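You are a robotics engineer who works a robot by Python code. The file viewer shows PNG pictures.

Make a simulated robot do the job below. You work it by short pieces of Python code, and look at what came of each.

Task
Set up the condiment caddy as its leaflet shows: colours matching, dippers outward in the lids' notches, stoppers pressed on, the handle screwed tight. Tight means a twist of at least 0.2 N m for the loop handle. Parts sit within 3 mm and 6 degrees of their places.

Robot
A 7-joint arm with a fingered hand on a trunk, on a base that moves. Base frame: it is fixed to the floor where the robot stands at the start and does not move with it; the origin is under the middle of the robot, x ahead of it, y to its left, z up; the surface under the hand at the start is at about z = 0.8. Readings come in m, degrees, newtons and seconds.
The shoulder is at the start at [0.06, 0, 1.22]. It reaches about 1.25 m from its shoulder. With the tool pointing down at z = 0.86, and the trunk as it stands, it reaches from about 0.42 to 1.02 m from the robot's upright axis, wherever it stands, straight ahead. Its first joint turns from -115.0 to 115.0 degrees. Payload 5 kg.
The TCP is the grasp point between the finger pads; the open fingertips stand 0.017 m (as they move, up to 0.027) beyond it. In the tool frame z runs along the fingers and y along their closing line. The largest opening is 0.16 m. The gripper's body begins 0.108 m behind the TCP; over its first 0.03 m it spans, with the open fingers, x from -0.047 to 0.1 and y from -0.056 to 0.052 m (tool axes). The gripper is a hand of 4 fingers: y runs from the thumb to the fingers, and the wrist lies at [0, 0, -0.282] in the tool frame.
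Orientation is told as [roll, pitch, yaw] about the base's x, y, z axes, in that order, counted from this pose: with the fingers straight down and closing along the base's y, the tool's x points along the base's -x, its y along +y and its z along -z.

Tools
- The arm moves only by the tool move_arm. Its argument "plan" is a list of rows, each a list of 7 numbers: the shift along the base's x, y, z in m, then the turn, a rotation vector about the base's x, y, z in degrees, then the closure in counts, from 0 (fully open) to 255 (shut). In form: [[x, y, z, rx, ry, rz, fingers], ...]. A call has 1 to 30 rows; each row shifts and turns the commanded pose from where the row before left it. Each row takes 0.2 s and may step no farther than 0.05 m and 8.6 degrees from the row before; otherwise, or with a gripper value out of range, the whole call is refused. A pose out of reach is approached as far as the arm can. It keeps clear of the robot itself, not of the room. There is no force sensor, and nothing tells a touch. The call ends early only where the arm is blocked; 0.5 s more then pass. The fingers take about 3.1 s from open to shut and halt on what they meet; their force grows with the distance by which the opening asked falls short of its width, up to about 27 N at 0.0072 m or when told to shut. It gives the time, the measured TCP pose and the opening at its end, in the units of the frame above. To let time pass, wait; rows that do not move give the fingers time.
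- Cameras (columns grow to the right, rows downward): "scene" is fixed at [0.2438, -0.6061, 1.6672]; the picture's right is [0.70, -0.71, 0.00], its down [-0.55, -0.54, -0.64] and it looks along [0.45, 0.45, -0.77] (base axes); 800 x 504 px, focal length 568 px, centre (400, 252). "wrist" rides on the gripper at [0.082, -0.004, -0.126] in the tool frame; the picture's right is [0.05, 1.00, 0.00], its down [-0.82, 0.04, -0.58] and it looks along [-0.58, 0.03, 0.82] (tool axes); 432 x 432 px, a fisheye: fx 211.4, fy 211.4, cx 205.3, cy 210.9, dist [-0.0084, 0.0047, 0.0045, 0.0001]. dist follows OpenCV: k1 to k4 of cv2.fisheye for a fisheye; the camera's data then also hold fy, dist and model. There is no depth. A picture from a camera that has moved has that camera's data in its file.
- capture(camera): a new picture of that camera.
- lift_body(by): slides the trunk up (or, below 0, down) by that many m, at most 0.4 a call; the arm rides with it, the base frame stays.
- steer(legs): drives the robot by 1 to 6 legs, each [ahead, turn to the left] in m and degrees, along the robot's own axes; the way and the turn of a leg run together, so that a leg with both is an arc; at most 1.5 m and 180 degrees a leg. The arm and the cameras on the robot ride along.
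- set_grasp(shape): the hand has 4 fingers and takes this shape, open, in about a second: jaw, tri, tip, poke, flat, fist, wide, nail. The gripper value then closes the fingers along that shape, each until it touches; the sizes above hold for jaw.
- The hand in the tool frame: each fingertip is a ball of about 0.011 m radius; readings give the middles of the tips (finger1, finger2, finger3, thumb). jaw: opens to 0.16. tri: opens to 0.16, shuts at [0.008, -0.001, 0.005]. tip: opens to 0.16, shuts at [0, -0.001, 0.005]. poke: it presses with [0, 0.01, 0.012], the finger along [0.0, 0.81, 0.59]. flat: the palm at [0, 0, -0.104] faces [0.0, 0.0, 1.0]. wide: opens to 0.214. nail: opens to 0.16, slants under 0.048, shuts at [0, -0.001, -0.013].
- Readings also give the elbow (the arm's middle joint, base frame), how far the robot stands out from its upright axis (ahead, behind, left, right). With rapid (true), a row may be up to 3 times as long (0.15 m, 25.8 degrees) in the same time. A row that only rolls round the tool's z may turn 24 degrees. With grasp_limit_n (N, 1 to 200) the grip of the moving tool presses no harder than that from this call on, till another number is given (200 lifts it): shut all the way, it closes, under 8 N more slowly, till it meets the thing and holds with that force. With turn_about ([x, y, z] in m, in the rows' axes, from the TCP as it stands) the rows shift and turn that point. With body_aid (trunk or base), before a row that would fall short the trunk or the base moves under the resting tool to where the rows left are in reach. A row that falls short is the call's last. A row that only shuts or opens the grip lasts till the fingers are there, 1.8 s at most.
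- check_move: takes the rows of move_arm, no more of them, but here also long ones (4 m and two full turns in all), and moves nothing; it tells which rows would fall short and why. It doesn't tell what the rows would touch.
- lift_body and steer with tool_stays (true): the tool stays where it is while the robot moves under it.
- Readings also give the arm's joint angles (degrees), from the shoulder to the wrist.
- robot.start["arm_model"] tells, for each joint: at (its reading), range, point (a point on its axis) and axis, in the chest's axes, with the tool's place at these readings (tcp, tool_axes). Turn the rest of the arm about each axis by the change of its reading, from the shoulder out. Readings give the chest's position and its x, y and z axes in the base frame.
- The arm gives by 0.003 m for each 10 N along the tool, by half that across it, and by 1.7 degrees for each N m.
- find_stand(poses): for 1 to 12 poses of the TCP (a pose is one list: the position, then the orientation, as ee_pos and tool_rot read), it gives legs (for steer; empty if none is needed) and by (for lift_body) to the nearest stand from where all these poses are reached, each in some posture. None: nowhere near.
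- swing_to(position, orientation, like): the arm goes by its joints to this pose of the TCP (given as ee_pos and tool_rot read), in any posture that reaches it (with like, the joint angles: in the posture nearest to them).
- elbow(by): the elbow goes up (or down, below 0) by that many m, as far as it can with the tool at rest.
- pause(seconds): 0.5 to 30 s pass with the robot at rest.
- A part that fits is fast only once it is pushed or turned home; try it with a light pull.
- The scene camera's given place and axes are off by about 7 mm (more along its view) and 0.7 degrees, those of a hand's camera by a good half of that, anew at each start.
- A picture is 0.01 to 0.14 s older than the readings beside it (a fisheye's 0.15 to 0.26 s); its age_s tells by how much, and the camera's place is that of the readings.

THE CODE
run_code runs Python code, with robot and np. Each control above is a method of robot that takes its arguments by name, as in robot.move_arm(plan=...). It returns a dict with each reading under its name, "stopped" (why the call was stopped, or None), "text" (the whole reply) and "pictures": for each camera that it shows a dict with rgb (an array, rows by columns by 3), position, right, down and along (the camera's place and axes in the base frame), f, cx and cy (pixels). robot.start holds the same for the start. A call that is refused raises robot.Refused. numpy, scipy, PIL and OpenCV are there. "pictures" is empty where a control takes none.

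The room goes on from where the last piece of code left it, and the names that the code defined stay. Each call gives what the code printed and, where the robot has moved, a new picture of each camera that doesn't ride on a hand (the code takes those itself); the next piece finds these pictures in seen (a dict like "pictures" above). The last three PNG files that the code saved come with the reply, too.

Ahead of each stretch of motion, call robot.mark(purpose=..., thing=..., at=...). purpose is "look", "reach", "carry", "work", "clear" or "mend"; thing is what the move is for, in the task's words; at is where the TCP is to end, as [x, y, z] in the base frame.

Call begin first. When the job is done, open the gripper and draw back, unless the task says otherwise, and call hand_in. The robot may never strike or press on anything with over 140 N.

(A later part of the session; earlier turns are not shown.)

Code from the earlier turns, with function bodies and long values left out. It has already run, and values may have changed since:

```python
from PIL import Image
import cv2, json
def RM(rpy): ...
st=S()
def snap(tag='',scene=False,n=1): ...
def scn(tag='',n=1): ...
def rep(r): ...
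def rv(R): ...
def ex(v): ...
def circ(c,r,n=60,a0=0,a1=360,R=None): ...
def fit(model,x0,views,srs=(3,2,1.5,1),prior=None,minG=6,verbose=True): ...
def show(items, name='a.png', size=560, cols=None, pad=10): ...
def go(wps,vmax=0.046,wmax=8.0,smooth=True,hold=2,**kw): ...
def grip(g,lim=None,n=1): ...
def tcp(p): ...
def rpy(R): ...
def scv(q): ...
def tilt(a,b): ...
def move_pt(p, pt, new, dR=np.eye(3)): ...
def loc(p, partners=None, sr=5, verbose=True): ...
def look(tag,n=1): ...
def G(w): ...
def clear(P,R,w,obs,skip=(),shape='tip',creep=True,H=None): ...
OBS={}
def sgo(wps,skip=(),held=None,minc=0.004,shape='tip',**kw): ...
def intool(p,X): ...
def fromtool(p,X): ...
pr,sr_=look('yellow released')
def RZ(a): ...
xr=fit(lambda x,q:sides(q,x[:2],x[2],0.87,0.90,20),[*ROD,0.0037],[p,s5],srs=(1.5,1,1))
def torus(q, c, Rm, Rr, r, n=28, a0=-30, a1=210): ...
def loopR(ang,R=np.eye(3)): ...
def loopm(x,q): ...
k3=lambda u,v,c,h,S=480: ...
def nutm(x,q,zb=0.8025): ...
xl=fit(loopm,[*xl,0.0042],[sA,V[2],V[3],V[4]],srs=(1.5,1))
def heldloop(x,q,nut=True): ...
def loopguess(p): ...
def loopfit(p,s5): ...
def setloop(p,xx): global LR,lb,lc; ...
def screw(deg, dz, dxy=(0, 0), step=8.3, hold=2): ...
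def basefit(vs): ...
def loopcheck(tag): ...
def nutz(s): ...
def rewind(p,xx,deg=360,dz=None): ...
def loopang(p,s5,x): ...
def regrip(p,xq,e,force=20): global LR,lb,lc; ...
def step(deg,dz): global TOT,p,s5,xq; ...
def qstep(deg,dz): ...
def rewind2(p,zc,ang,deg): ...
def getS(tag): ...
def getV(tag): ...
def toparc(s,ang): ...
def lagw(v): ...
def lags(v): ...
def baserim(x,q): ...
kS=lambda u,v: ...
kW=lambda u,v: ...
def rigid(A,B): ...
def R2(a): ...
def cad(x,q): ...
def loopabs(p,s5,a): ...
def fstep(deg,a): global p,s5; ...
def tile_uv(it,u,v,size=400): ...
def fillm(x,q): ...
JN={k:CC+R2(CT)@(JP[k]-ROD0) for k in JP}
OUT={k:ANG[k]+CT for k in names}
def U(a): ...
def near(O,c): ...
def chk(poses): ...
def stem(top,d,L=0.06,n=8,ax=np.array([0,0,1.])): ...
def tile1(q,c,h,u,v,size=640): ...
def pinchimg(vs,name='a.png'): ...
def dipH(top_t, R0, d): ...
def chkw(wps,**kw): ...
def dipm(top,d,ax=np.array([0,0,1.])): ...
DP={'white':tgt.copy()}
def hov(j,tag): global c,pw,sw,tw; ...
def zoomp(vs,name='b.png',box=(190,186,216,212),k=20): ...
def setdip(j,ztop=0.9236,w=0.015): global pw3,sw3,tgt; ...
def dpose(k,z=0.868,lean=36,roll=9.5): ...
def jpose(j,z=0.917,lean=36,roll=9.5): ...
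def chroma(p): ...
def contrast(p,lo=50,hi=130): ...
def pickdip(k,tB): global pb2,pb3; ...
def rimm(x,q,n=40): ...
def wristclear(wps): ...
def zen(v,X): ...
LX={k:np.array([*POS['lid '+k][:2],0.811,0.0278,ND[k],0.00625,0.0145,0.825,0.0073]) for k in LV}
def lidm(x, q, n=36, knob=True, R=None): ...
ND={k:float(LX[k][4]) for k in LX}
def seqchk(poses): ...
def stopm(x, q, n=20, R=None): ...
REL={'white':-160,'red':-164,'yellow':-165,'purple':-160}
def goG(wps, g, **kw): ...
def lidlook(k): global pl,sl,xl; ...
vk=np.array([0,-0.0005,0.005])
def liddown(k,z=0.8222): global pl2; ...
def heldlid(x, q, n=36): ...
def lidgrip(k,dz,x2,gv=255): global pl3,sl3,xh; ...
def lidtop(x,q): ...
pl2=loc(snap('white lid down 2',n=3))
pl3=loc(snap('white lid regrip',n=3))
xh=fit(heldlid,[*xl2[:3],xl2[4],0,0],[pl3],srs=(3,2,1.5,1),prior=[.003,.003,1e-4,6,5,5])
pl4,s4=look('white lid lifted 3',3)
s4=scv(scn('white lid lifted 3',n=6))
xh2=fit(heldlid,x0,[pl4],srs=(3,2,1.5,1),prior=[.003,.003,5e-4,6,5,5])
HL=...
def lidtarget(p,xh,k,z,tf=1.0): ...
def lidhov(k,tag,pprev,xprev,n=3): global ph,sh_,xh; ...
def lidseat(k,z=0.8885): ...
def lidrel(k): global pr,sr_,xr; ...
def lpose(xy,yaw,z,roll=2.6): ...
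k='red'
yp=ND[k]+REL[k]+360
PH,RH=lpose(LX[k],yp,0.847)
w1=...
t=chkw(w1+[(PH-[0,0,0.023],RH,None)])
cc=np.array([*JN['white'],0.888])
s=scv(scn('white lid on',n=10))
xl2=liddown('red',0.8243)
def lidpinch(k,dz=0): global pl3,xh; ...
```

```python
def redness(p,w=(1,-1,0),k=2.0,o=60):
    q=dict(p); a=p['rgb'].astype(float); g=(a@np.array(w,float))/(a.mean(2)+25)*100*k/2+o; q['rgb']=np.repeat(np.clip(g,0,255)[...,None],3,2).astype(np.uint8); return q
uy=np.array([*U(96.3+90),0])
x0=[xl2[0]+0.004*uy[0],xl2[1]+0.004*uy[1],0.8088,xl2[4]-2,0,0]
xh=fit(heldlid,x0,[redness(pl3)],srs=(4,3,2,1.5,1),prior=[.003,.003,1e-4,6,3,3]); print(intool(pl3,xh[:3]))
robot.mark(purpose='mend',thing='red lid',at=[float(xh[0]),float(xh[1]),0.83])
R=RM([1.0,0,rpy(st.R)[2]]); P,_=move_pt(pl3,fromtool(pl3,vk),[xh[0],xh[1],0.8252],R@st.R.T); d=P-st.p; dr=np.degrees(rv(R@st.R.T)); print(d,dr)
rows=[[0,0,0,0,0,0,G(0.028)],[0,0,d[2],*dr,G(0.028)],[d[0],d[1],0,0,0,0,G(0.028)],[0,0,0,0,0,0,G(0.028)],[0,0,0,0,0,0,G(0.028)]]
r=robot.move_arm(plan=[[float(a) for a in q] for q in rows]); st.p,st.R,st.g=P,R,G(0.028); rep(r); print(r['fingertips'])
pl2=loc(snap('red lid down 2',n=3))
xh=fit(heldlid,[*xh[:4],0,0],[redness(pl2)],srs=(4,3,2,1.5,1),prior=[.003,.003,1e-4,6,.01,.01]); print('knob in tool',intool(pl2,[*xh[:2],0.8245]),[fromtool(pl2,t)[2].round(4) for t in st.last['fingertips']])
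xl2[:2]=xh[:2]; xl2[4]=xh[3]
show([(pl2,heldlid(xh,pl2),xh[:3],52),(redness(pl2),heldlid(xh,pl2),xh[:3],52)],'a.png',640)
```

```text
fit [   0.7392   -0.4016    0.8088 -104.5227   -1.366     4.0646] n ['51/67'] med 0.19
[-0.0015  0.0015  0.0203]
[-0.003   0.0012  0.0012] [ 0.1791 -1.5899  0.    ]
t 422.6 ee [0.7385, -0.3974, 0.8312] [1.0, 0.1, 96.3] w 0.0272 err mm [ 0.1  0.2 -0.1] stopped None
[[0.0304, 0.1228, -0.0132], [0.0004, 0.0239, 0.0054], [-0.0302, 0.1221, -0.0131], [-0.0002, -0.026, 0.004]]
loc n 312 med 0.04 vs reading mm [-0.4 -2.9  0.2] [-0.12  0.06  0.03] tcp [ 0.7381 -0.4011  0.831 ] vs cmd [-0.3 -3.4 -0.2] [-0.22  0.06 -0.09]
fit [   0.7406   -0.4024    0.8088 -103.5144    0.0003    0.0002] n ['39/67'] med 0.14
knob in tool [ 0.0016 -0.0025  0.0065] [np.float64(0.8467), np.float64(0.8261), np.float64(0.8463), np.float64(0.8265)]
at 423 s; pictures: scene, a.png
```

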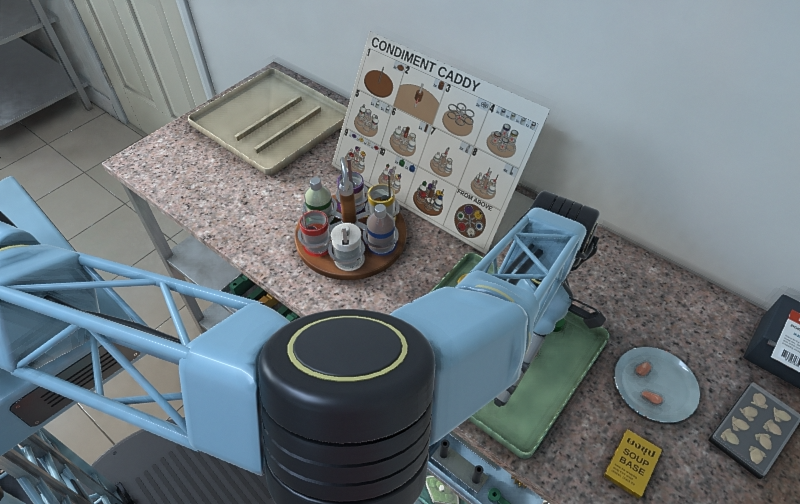

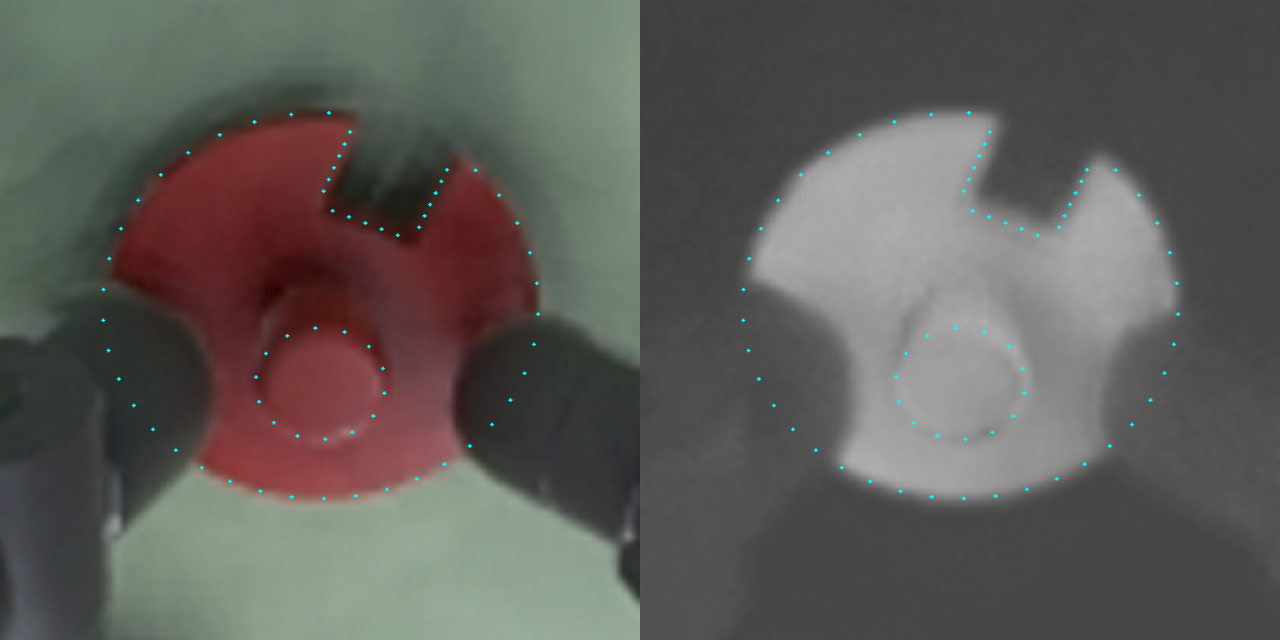

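```python
CHR={'red':(1,-1,0),'yellow':(0.6,0.2,-0.8),'purple':(0.5,-1,0.5)}
def lidclose(k):
    global pl3,xh
    grip(255,8)
    pl3=loc(snap(k+' lid gripped',n=3))
    xh=fit(heldlid,[*xl2[:3],xl2[4],0,0],[pl3],srs=(4,3,2,1.5,1),prior=[.003,.003,1e-4,6,3,3]); print('in tool',intool(pl3,xh[:3]),[fromtool(pl3,t)[2].round(4) for t in st.last['fingertips']])
    show([(pl3,heldlid(xh,pl3),xh[:3],52),(contrast(pl3,10,150),heldlid(xh,pl3)[:1],xh[:3],52)],'a.png',640)
lidclose('red')
```

```text
t 424.1 ee [0.7386, -0.3974, 0.831] [1.0, 0.1, 96.3] w 0.012 err mm [ 0.2  0.2 -0.3] stopped None
[[0.0299, 0.1069, -0.0016], [-0.0007, 0.0147, 0.0065], [-0.0295, 0.1136, -0.0076], [-0.0001, -0.0178, 0.0037]]
loc n 334 med 0.04 vs reading mm [-0.4 -3.   0.3] [-0.09  0.09  0.02] tcp [ 0.7382 -0.4011  0.8309] vs cmd [-0.2 -3.5 -0.3] [-0.2   0.08 -0.1 ]
fit [   0.7392   -0.4028    0.8088 -104.6474    2.3376   -5.4386] n ['39/67'] med 0.19
in tool [ 0.0018 -0.0013  0.0221] [np.float64(0.8347), np.float64(0.8247), np.float64(0.8406), np.float64(0.8269)]
at 424 s; pictures: scene, a.png
```

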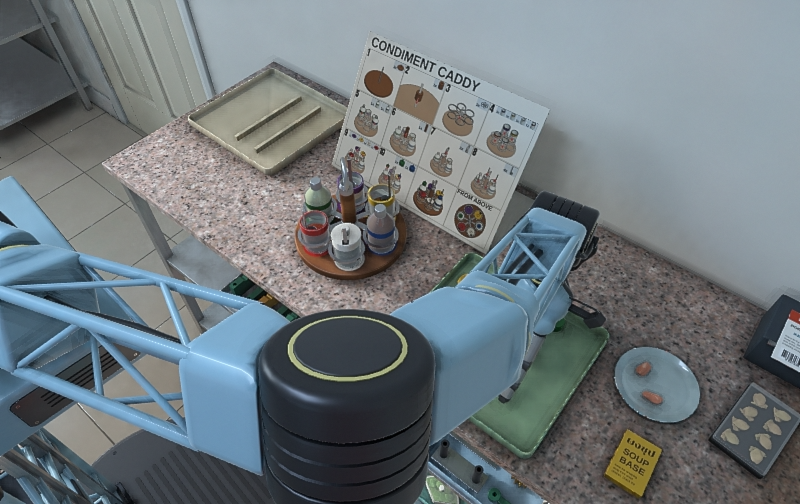

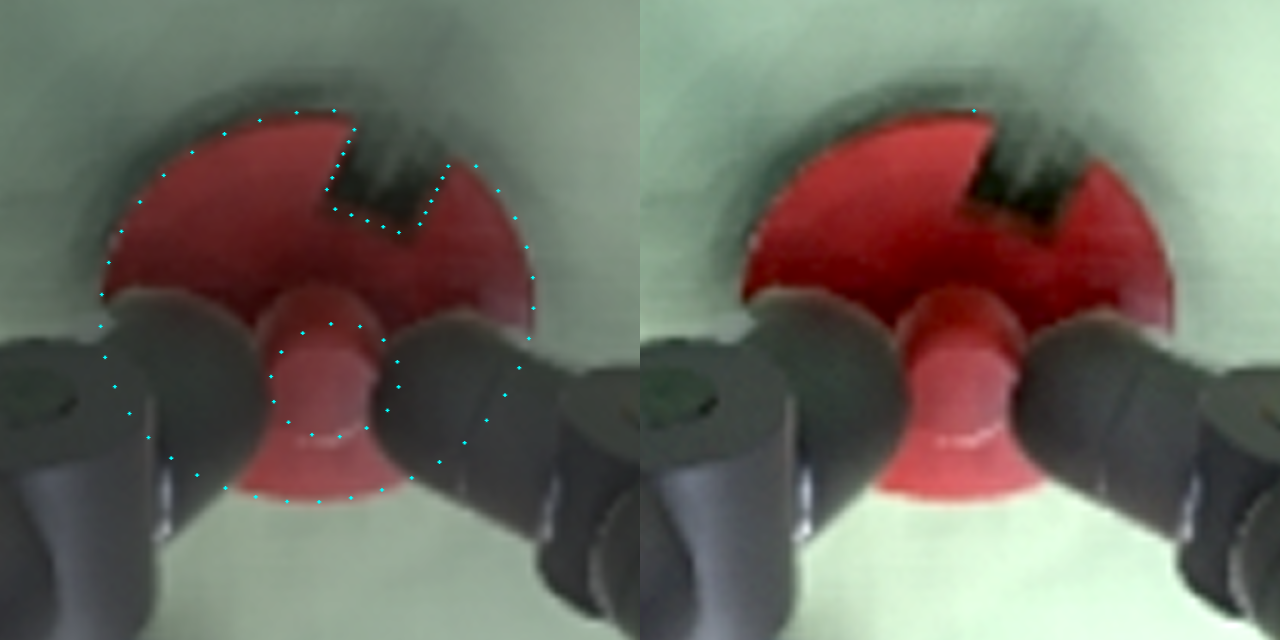

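```python
def heldlid2(x,q,n=44):
    C=lidm([x[0],x[1],x[2],0.028,x[3],0.00635,0.0147,x[2]+0.0162,0.0076],q,n,knob=False,R=tilt(x[4],x[5]))
    if q.get('model'):
        key=id(q['rgb'])
        if key not in MK:
            t,R=tcp(q); A=(C[:,:3]-t)@R; MK[key]=~((np.abs(A[:,1])>0.011)&(A[:,0]<0.004))
        C=C[MK[key]]
    return C
MK={}
def fitheld(k,x0,p,extra=(),tp=1.5,zp=3e-4):
    MK.clear(); q=redness(p,CHR[k]) if k in CHR else p
    return fit(heldlid2,x0,[q]+[redness(e,CHR[k]) if k in CHR else e for e in extra],srs=(4,3,2,1.5,1),prior=[.003,.003,zp,6,tp,tp],minG=3)
xh=fitheld('red',[*xl2[:3],xl2[4],0,0],pl3,tp=0.01,zp=1e-5); lt=intool(pl3,xh[:3])
def lidlift(k):
    global pl4,s4,xh2
    robot.mark(purpose='carry',thing=k+' lid',at=[float(x) for x in lpose(JN[k],OUT[k]+REL[k],0.9065)[0]])
    go([(st.p+[0,0,0.006],None,None,0.004),(st.p+[0,0,0.025],None,None,0.012)]); print(st.last['fingertips'])
    pl4,s4=look(k+' lid lifted',3); s4=scv(scn(k+' lid lifted',n=6))
    xh2=fitheld(k,[*fromtool(pl4,lt),xh[3],0,0],pl4); print('in tool',intool(pl4,xh2[:3]),lt)
    show([(pl4,heldlid(xh2,pl4),xh2[:3],52),(redness(pl4,CHR[k]),heldlid(xh2,pl4),xh2[:3],52),(s4,heldlid(xh2,s4),xh2[:3],30)],'a.png',600,cols=3)
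lidlift('red')
```

```text
fit [   0.7398   -0.4024    0.8088 -105.197     0.0001    0.0001] n ['41/43'] med 0.22
t 425.9 ee [0.7394, -0.3992, 0.8549] [0.9, 0.1, 96.3] w 0.012 err mm [ 1.  -1.6 -1.4] stopped None
[[0.0302, 0.1043, 0.0006], [-0.0007, 0.0147, 0.0065], [-0.0296, 0.0948, 0.0058], [-0.0001, -0.0178, 0.0037]]
loc n 210 med 0.05 vs reading mm [-1.4 -2.1  0.1] [0.   0.11 0.01] tcp [ 0.7383 -0.4015  0.8547] vs cmd [-0.1 -3.8 -1.5] [-0.14 -0.02 -0.05]
fit [   0.7395   -0.4018    0.8303 -103.8632    2.0011    0.1032] n ['37/42'] med 0.09
in tool [ 0.0004 -0.0016  0.0244] [ 0.0014 -0.0019  0.0221]
at 426 s; pictures: scene, a.png
```

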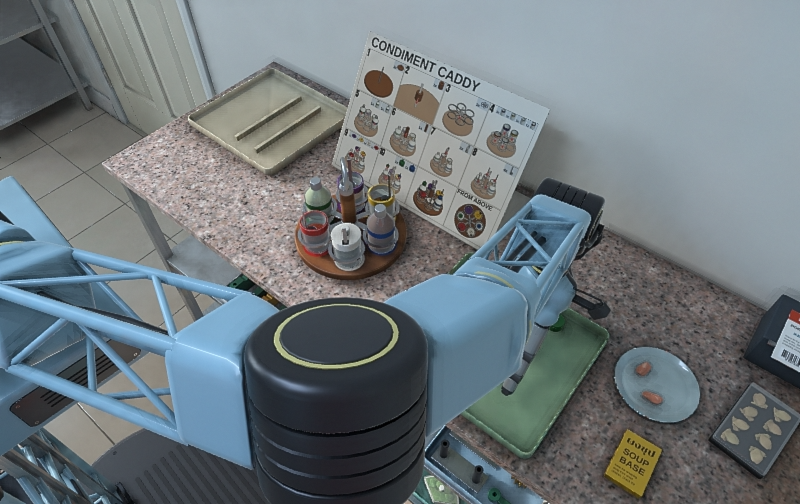

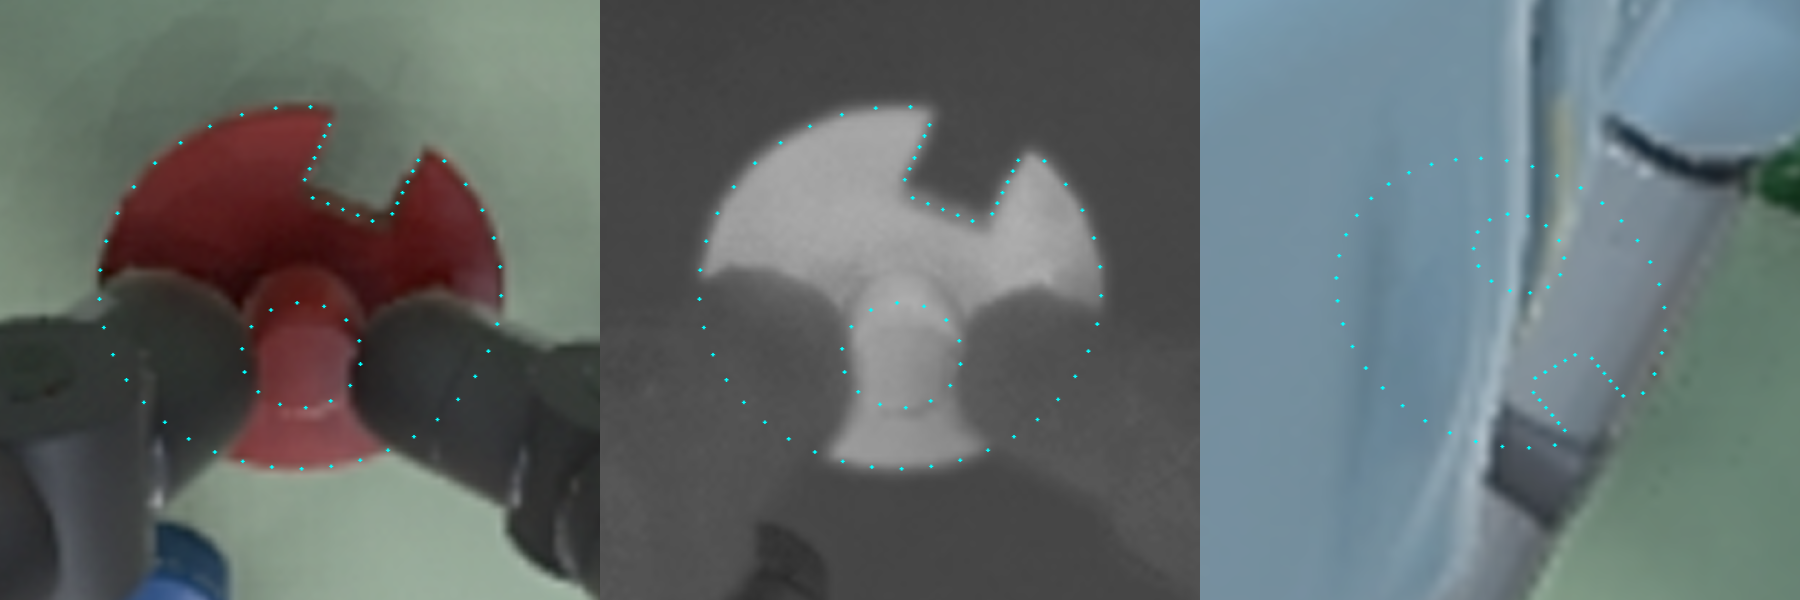

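```python
def cmp(vs,k,name='a.png',box=(150,120,260,230),z=7):
    T=[cv2.resize(redness(v,CHR[k])['rgb'][box[1]:box[3],box[0]:box[2],0],None,fx=z,fy=z,interpolation=cv2.INTER_CUBIC) for v in vs]
    A=np.stack([T[0],T[1],T[1]],-1); B=cv2.resize(contrast(vs[1],10,170)['rgb'][box[1]:box[3],box[0]:box[2]],None,fx=z,fy=z,interpolation=cv2.INTER_CUBIC)
    Image.fromarray(np.hstack([np.clip((A.astype(int)-40)*1.6,0,255).astype(np.uint8),B])).save(name)
cmp([pl3,pl4],'red')
x_=fitheld('red',[*xh[:4],0,0],pl3); print(intool(pl3,x_[:3]))
```

```text
fit [   0.7398   -0.4026    0.8088 -105.669     0.97     -0.4091] n ['38/42'] med 0.19
[ 0.0016 -0.0019  0.0221]
at 426 s; pictures: a.png
```

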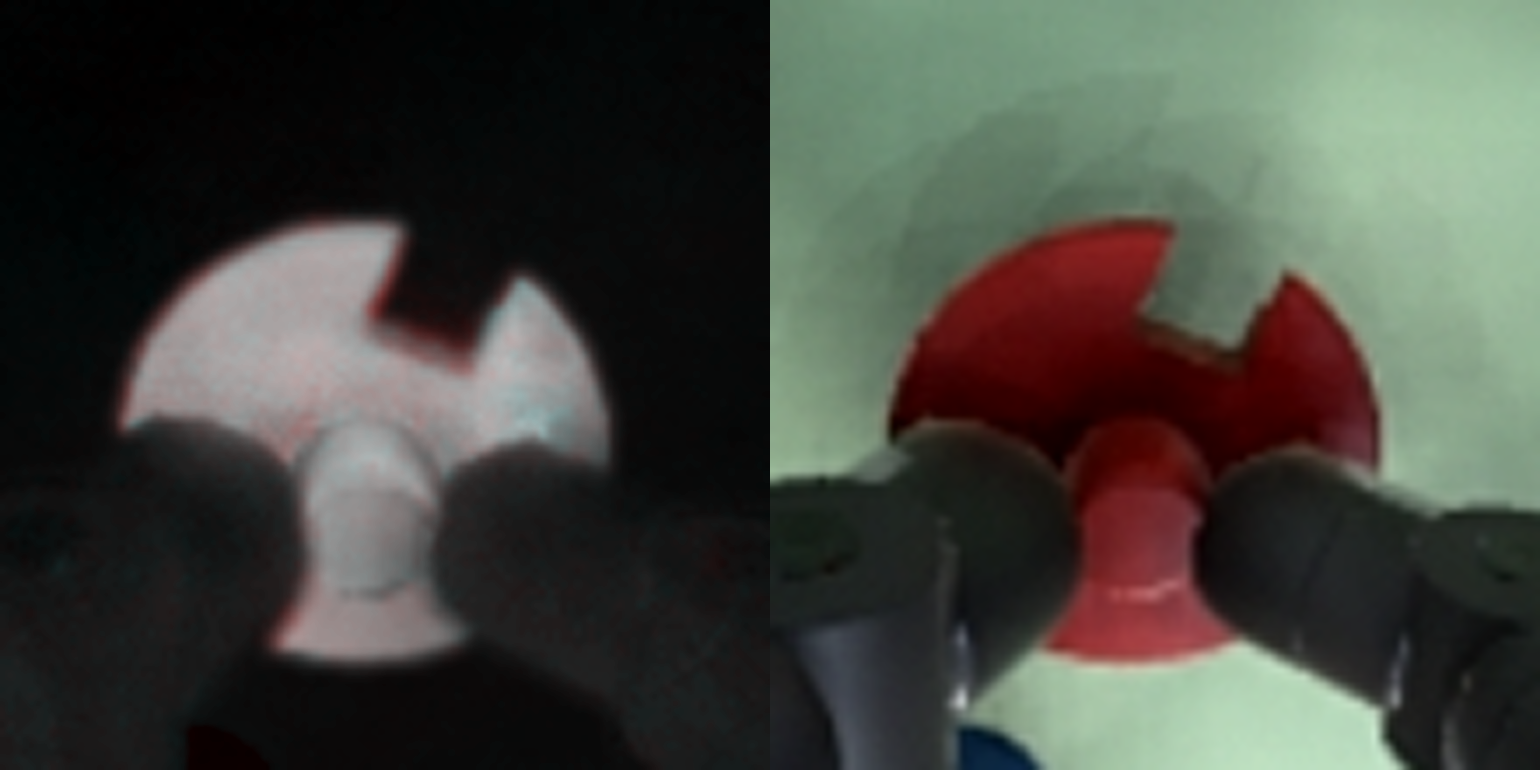

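```python
k='red'
xh2=np.array([*fromtool(pl4,lt),-104.4,0,0])
def lidhov(k,tag,pprev,xprev,n=3,tp=1.0):
    global ph,sh_,xh
    lt=intool(pprev,xprev[:3]); ph,sh_=look(tag,n); sh_=scv(scn(tag,n=6))
    dR=tcp(ph)[1]@tcp(pprev)[1].T; Rl=dR@tilt(xprev[4],xprev[5])@RZ(xprev[3]); nz=Rl[:,2]
    x0=[*fromtool(ph,lt),np.degrees(np.arctan2(Rl[1,0],Rl[0,0])),np.degrees(-nz[1]),np.degrees(nz[0])]
    MK.clear(); xh=fit(heldlid2,x0,[ph],srs=(2,1.5,1),prior=[.002,.002,3e-5,4,tp,tp],minG=4)
    print('predicted off',((np.array(x0[:2])-JN[k])*1e3).round(1),round((x0[3]-OUT[k]+180)%360-180,1),'| in tool',intool(ph,xh[:3]),'off mm',((xh[:2]-JN[k])*1e3).round(1),'notch off',round((xh[3]-OUT[k]+180)%360-180,1))
    ex_=np.vstack([stem(DP[k]+[0,0,0.001],OUT[k],L=0.035,n=6),circ([*JN[k],0.887],0.0265,24)])
    cc=(xh[:3]+np.array([*JN[k],0.887]))/2
    show([(ph,np.vstack([heldlid(xh,ph),ex_]),cc,68),(sh_,np.vstack([heldlid(xh,sh_),ex_]),cc,32),(ph,ex_[:1],cc,68),(sh_,ex_[:1],cc,32)],'a.png',700)
P,R=lidtarget(pl4,xh2,k,0.9395,tf=0); P=P+[0,-0.002,0]; print(P,rpy(R))
OBS.pop('lid red',None)
for dz in (0,-0.025,-0.05): print(clear(P+[0,0,dz],R,0.012,near(OBS,P),skip=(k,)),clear(P+[0,0,dz],R,0.026,near(OBS,P),skip=(k,)))
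wps=[(np.array([0.715,-0.35,0.915]),RM([1,0,84]),None,0.035),(np.array([0.61,-0.10,0.975]),RM([1,0,25]),None,0.04),(P+[-0.015,-0.025,0.008],R,None,0.035),(P,R,None,0.02)]
t=chkw(wps); assert 'every' in t
sgo(wps,held=HL,minc=0.005); print(st.last['joint angles'])
lidhov(k,'red lid over jar',pl4,xh2)
```

```text
[0.6386 0.0291 0.9632] [1.     0.     5.9766]
(np.float64(0.02703457216495052), 'finger-dip red') (np.float64(0.02875871606119787), 'thumb-loop')
(np.float64(0.010871259397397226), 'finger-dip red') (np.float64(0.015157180383288628), 'finger-dip red')
(np.float64(0.009845256524418073), 'finger-dip red') (np.float64(0.014306928986630158), 'finger-dip red')
21 every row is in reach
min clearance (np.float64(0.0099), 'held-dip red', array([0.639, 0.029, 0.963]))
t 430.2 ee [0.6389, 0.027, 0.9641] [0.8, -0.1, 5.9] w 0.012 err mm [ 0.3 -2.1  0.9] stopped None
[51.4, 50.3, 67.8, 130.5, -66.9, 49.7, -33.6]
loc n 1344 med 0.03 vs reading mm [-0.6  0.3 -1. ] [ 0.06  0.12 -0.01] tcp [0.6386 0.0278 0.9626] vs cmd [-0.  -1.4 -0.5] [-0.1  -0.01 -0.06]
fit [  0.6373   0.0257   0.9405 164.3966  -0.0927  -0.9728] n ['34/41'] med 0.16
predicted off [0.1 0.4] -0.0 | in tool [ 0.0014 -0.0023  0.0221] off mm [ 0.1 -0. ] notch off -0.8
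at 430 s; pictures: scene, a.png
```

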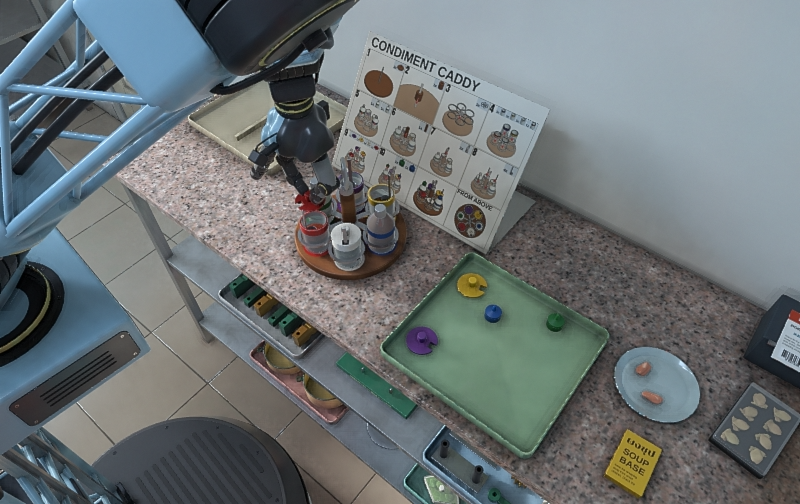

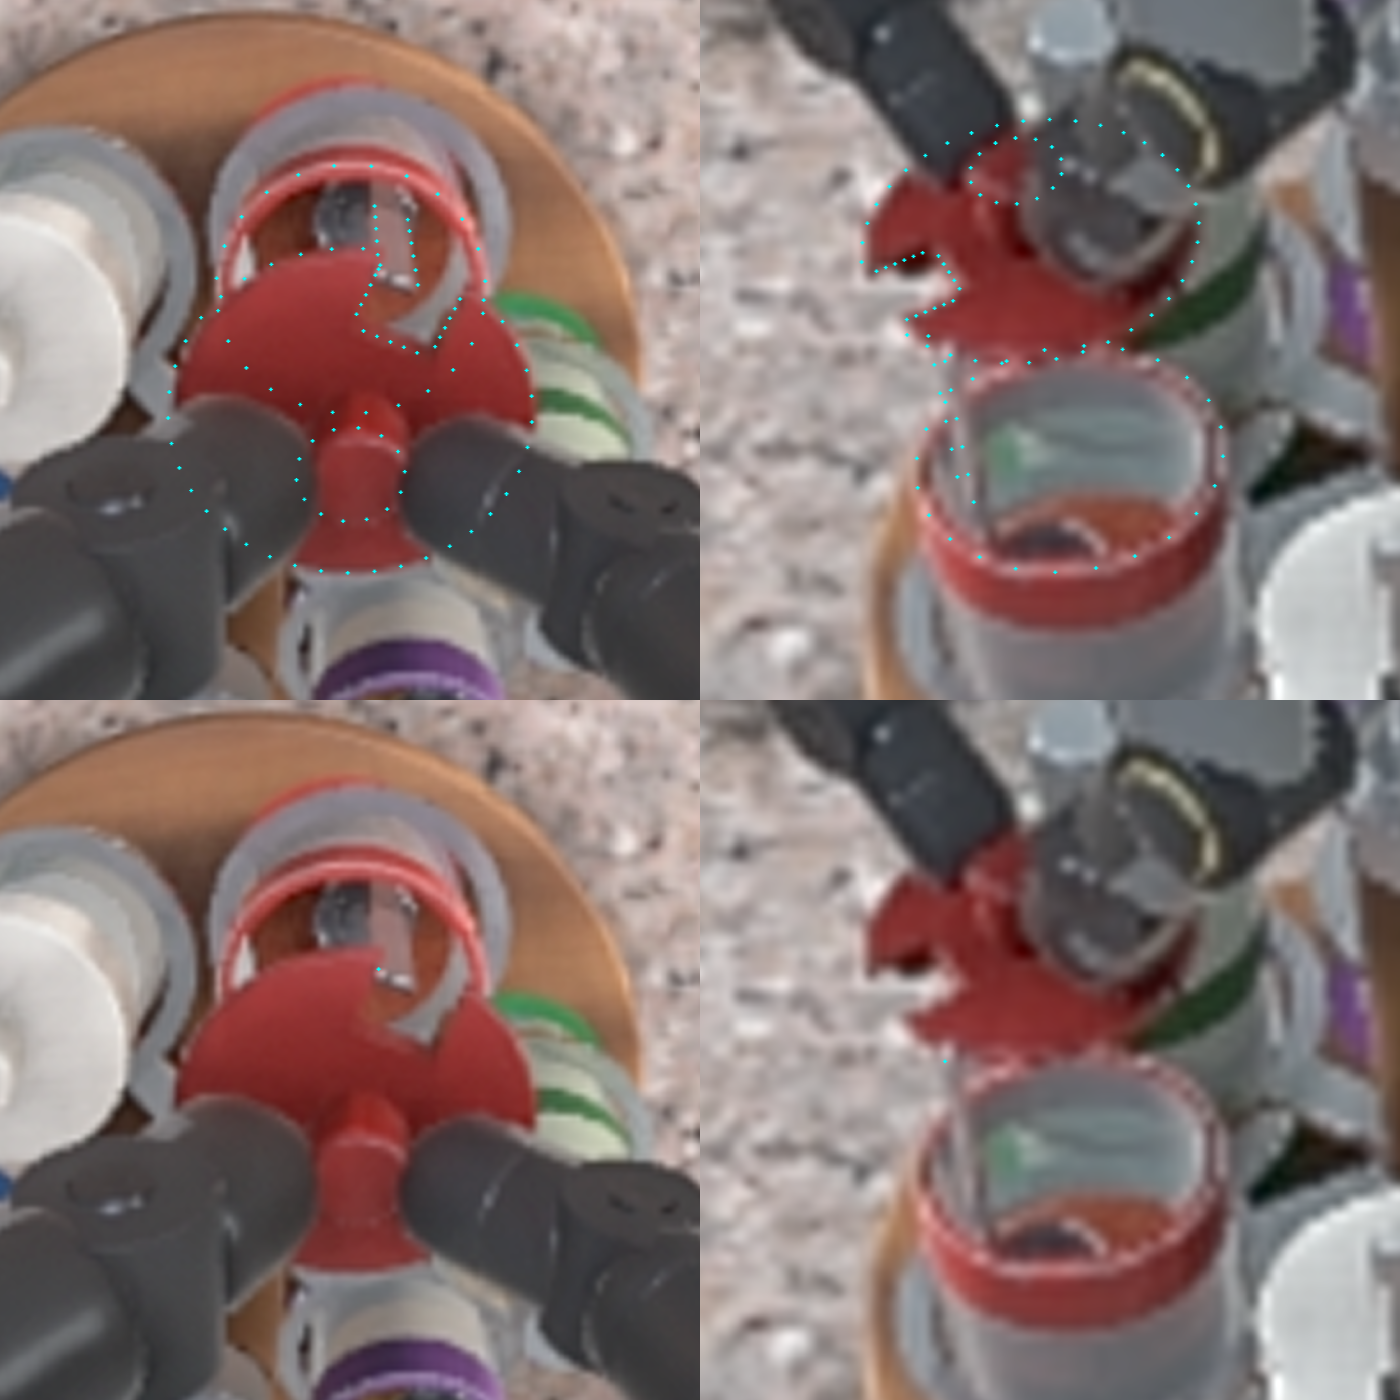

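```python
def lidlower(k,roll=0):
    dR=RZ((OUT[k]-xh[3]+180)%360-180)@ex(np.radians(roll)*np.array([*U(rpy(st.R)[2]),0]))
    P,R=move_pt(ph,xh[:3],[*JN[k],0.8975],dR); print(P-st.p,rpy(R))
    wps=[(P+[0,0,0.034],R,None,0.006),(P+[0,0,0.02],R,None,0.008),(P,R,None,0.01)]
    off=tcp(ph)[0]-st.p
    for dz in (0.02,0,-0.008): print(clear(P+off+[0,0,dz],R,0.012,near(OBS,P),skip=(k,)),clear(P+off+[0,0,dz],R,0.026,near(OBS,P),skip=(k,)))
    sgo(wps,skip=(k,),minc=0.004)
    lidhov(k,k+' lid low',ph,xh); print(st.last['fingertips'])
xh[4],xh[5]=-2*U(6)
lidlower('red',2)
```

```text
[-0.0001 -0.0007 -0.0429] [3.     0.     6.7301]
(np.float64(0.010285391738929879), 'finger-dip red') (np.float64(0.01421081476374444), 'finger-dip red')
(np.float64(0.008391054748852806), 'finger-dip red') (np.float64(0.012545568120529876), 'finger-dip red')
(np.float64(0.008391054748852806), 'finger-dip red') (np.float64(0.012545568120529876), 'finger-dip red')
min clearance (np.float64(0.0093), 'finger-dip red', array([0.639, 0.028, 0.92 ]))
t 432.6 ee [0.6398, 0.0274, 0.9202] [2.9, -0.3, 6.3] w 0.012 err mm [ 1.3 -1.  -0. ] stopped None
loc n 1109 med 0.03 vs reading mm [-1.4 -0.4 -0.7] [0.06 0.   0.09] tcp [0.6388 0.0274 0.9191] vs cmd [ 0.3 -1.  -1.1] [-0.05 -0.22 -0.3 ]
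fit [  0.6381   0.0264   0.8969 165.2874   5.8777   0.6104] n ['37/42'] med 0.19
predicted off [0.4 0.4] -0.2 | in tool [ 0.0009 -0.002   0.0221] off mm [0.9 0.7] notch off 0.1
[[0.0298, 0.1047, 0.001], [-0.0007, 0.0147, 0.0065], [-0.0296, 0.0948, 0.0058], [-0.0001, -0.0178, 0.0037]]
at 433 s; pictures: scene, a.png
```

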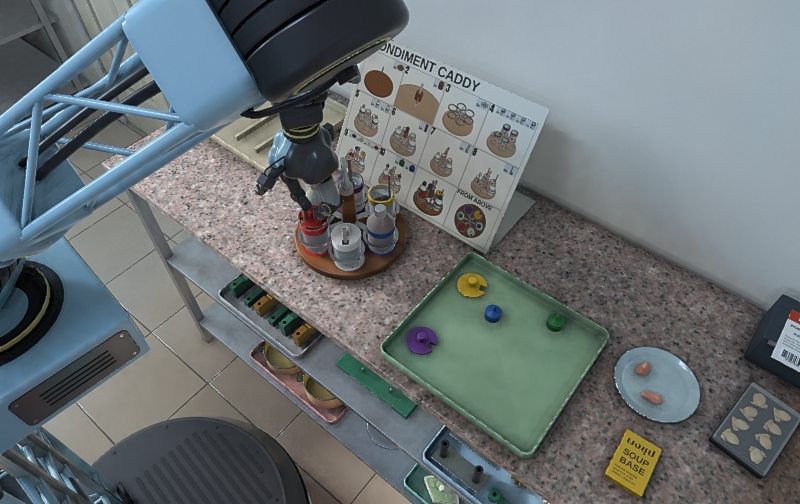

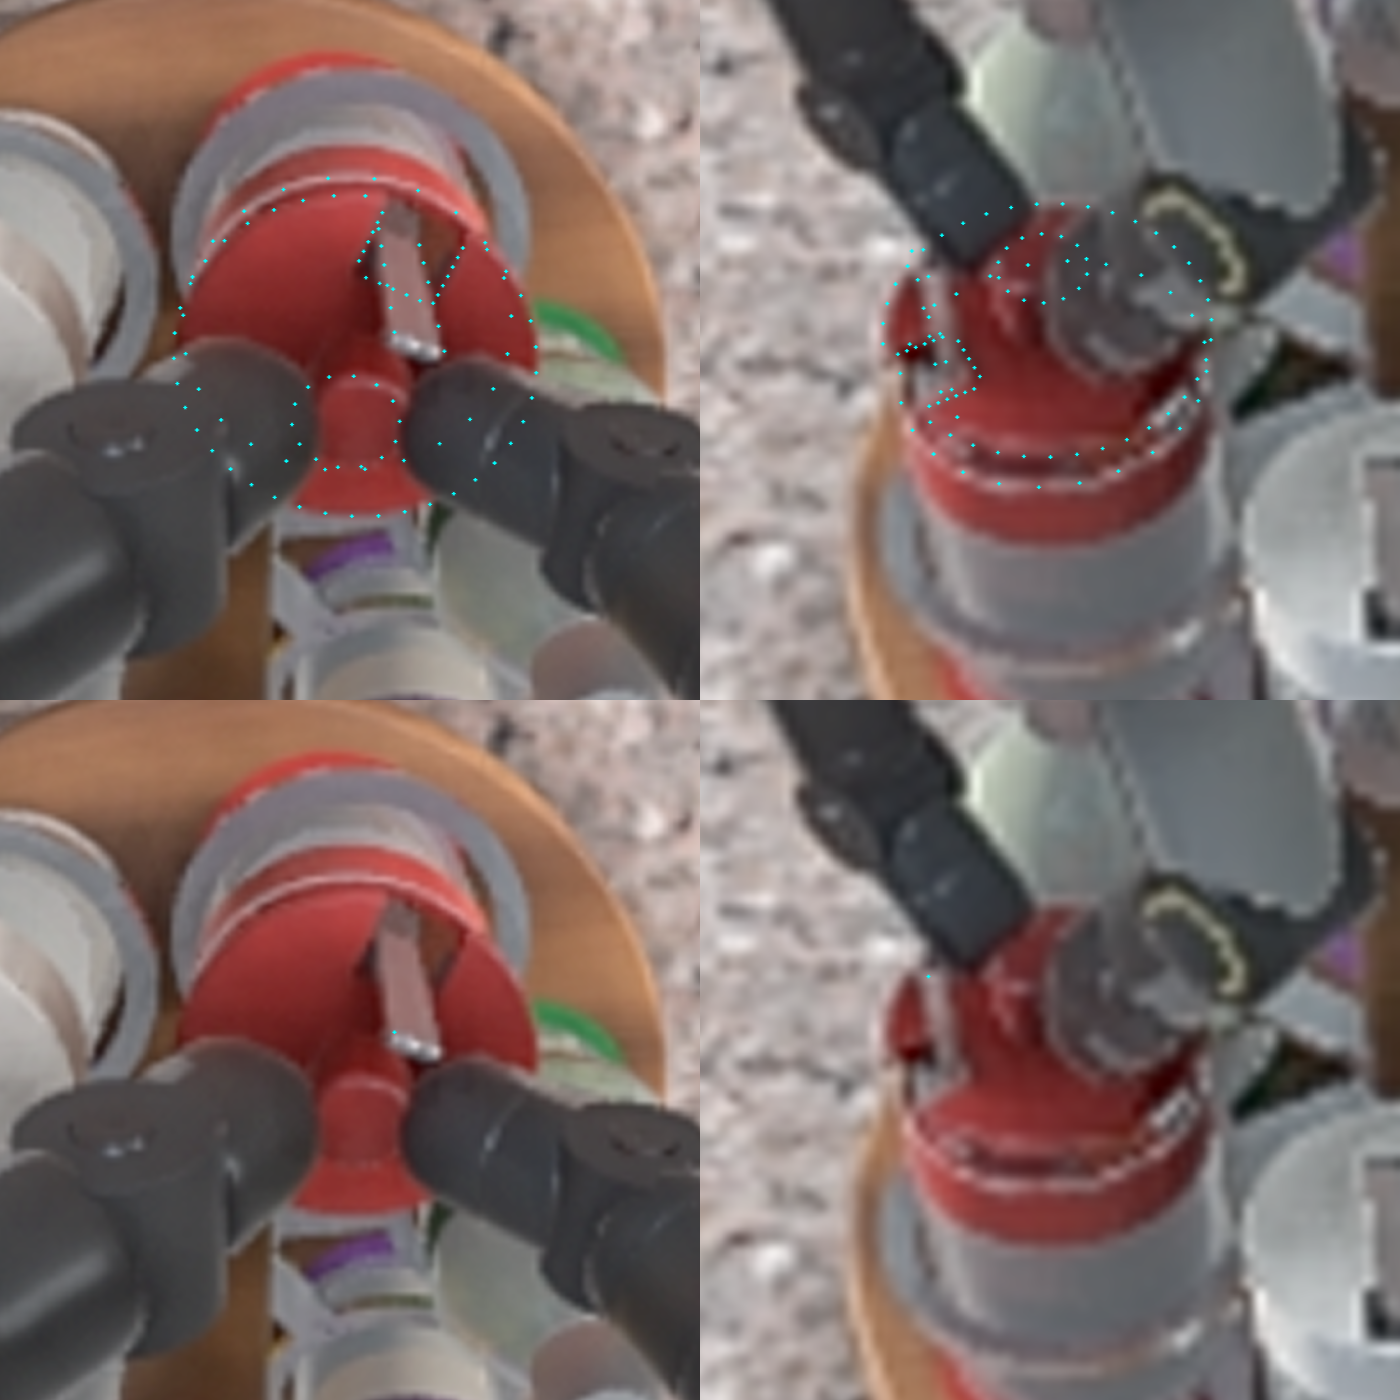

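```python
xh[:2]=JN['red']+[0.0006,0.0005]; xh[4]=0; xh[5]=0
lidseat('red',0.8887)
```

```text
[-0.0006 -0.0005 -0.0082] [-0.     -0.     -0.1374]
t 433.9 ee [0.6388, 0.0262, 0.9126] [2.9, -0.3, 6.3] w 0.012 err mm [ 0.9 -1.7  0.6] stopped None
[[0.0298, 0.1047, 0.001], [-0.0007, 0.0147, 0.0065], [-0.0296, 0.0948, 0.0058], [-0.0001, -0.0178, 0.0037]]
loc n 1060 med 0.03 vs reading mm [-0.5  0.1 -0.3] [-0.01  0.06  0.06] tcp [0.6386 0.0262 0.9112] vs cmd [ 0.6 -1.6 -0.8] [-0.07 -0.21 -0.17]
fit [  0.6382   0.0254   0.889  165.6699   1.5671   1.6164] n ['36/42'] med 0.15
predicted off [ 0.4 -0.6] 0.1 | in tool [ 0.0005 -0.002   0.0221] off mm [ 1.  -0.3] notch off 0.5
at 434 s; pictures: scene, a.png
```

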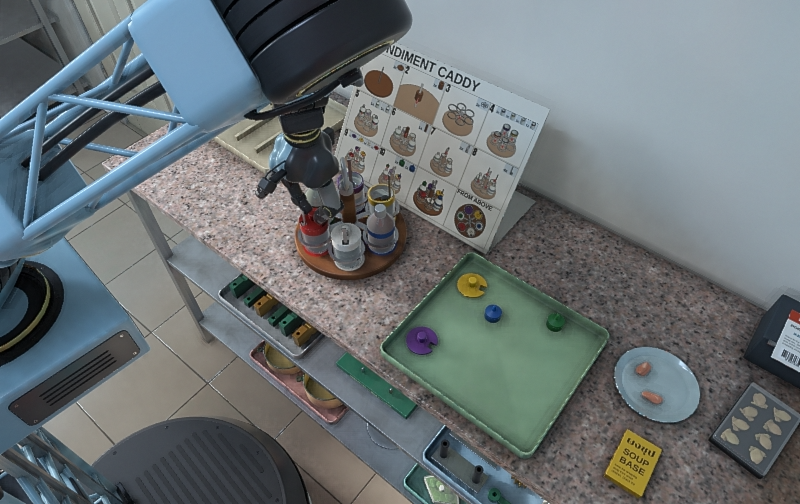

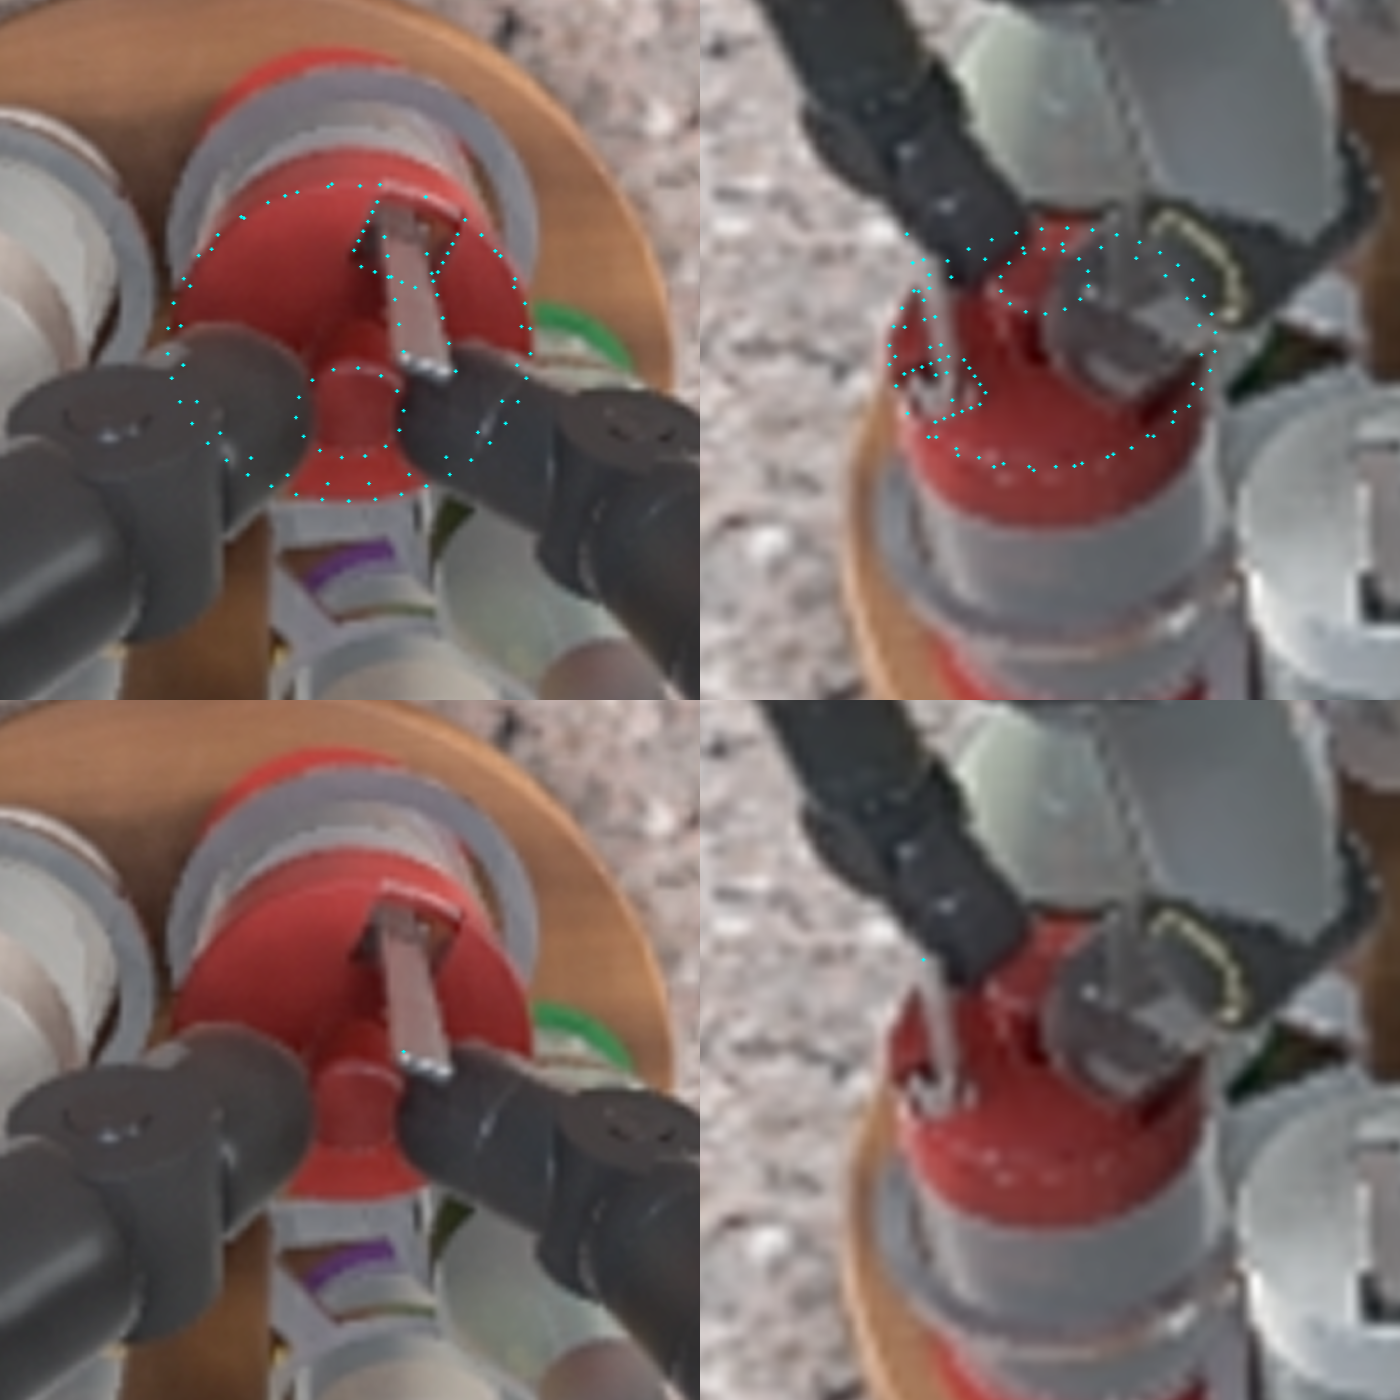

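```python
def lidrel(k):
    global pr,sr_,xr
    robot.mark(purpose='clear',thing=k+' lid',at=[float(x) for x in st.p+[0,0,0.045]])
    r=robot.move_arm(plan=[[0,0,0,0,0,0,G(0.018)],[0,0,0,0,0,0,G(0.026)],[0,0,0,0,0,0,G(0.026)]]); st.g=G(0.026); rep(r); print(r['fingertips'])
    pr,sr_=look(k+' lid released',3); sr_=scv(scn(k+' lid released',n=8))
    xr=fit(heldlid,[*JN[k],0.890,OUT[k],0,0],[pr],srs=(3,2,1.5,1),prior=[.003,.003,.001,6,3,3],minG=4); print('off mm',((xr[:2]-JN[k])*1e3).round(1),'notch off',round((xr[3]-OUT[k]+180)%360-180,1))
    cc=np.array([*JN[k],0.888]); xn=[*JN[k],0.890,OUT[k],0,0]
    show([(ph,heldlid(xn,ph)[:1],cc,55),(pr,heldlid(xn,pr),cc,55),(sh_,heldlid(xn,sh_)[:1],cc,26),(sr_,heldlid(xn,sr_),cc,26)],'a.png',700)
    OBS['on '+k]=[(JN[k][0],JN[k][1],0.028,0.892),(JN[k][0],JN[k][1],0.008,0.9065)]
lidrel('red')
```

```text
t 435.7 ee [0.6387, 0.0264, 0.9128] [2.9, -0.3, 6.3] w 0.0246 err mm [ 0.8 -1.5  0.8] stopped None
[[0.03, 0.1222, -0.0139], [-0.0001, 0.0226, 0.0072], [-0.0309, 0.1238, -0.0141], [-0.0009, -0.0243, 0.0039]]
loc n 1067 med 0.02 vs reading mm [-0.6  0.2 -0.1] [0.   0.04 0.06] tcp [0.6385 0.0266 0.9115] vs cmd [ 0.6 -1.3 -0.5] [-0.05 -0.23 -0.17]
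fit [  0.6374   0.0256   0.8881 165.4343  -2.1518   0.13  ] n ['53/67'] med 0.28
off mm [ 0.2 -0. ] notch off 0.3
at 436 s; pictures: scene, a.png
```

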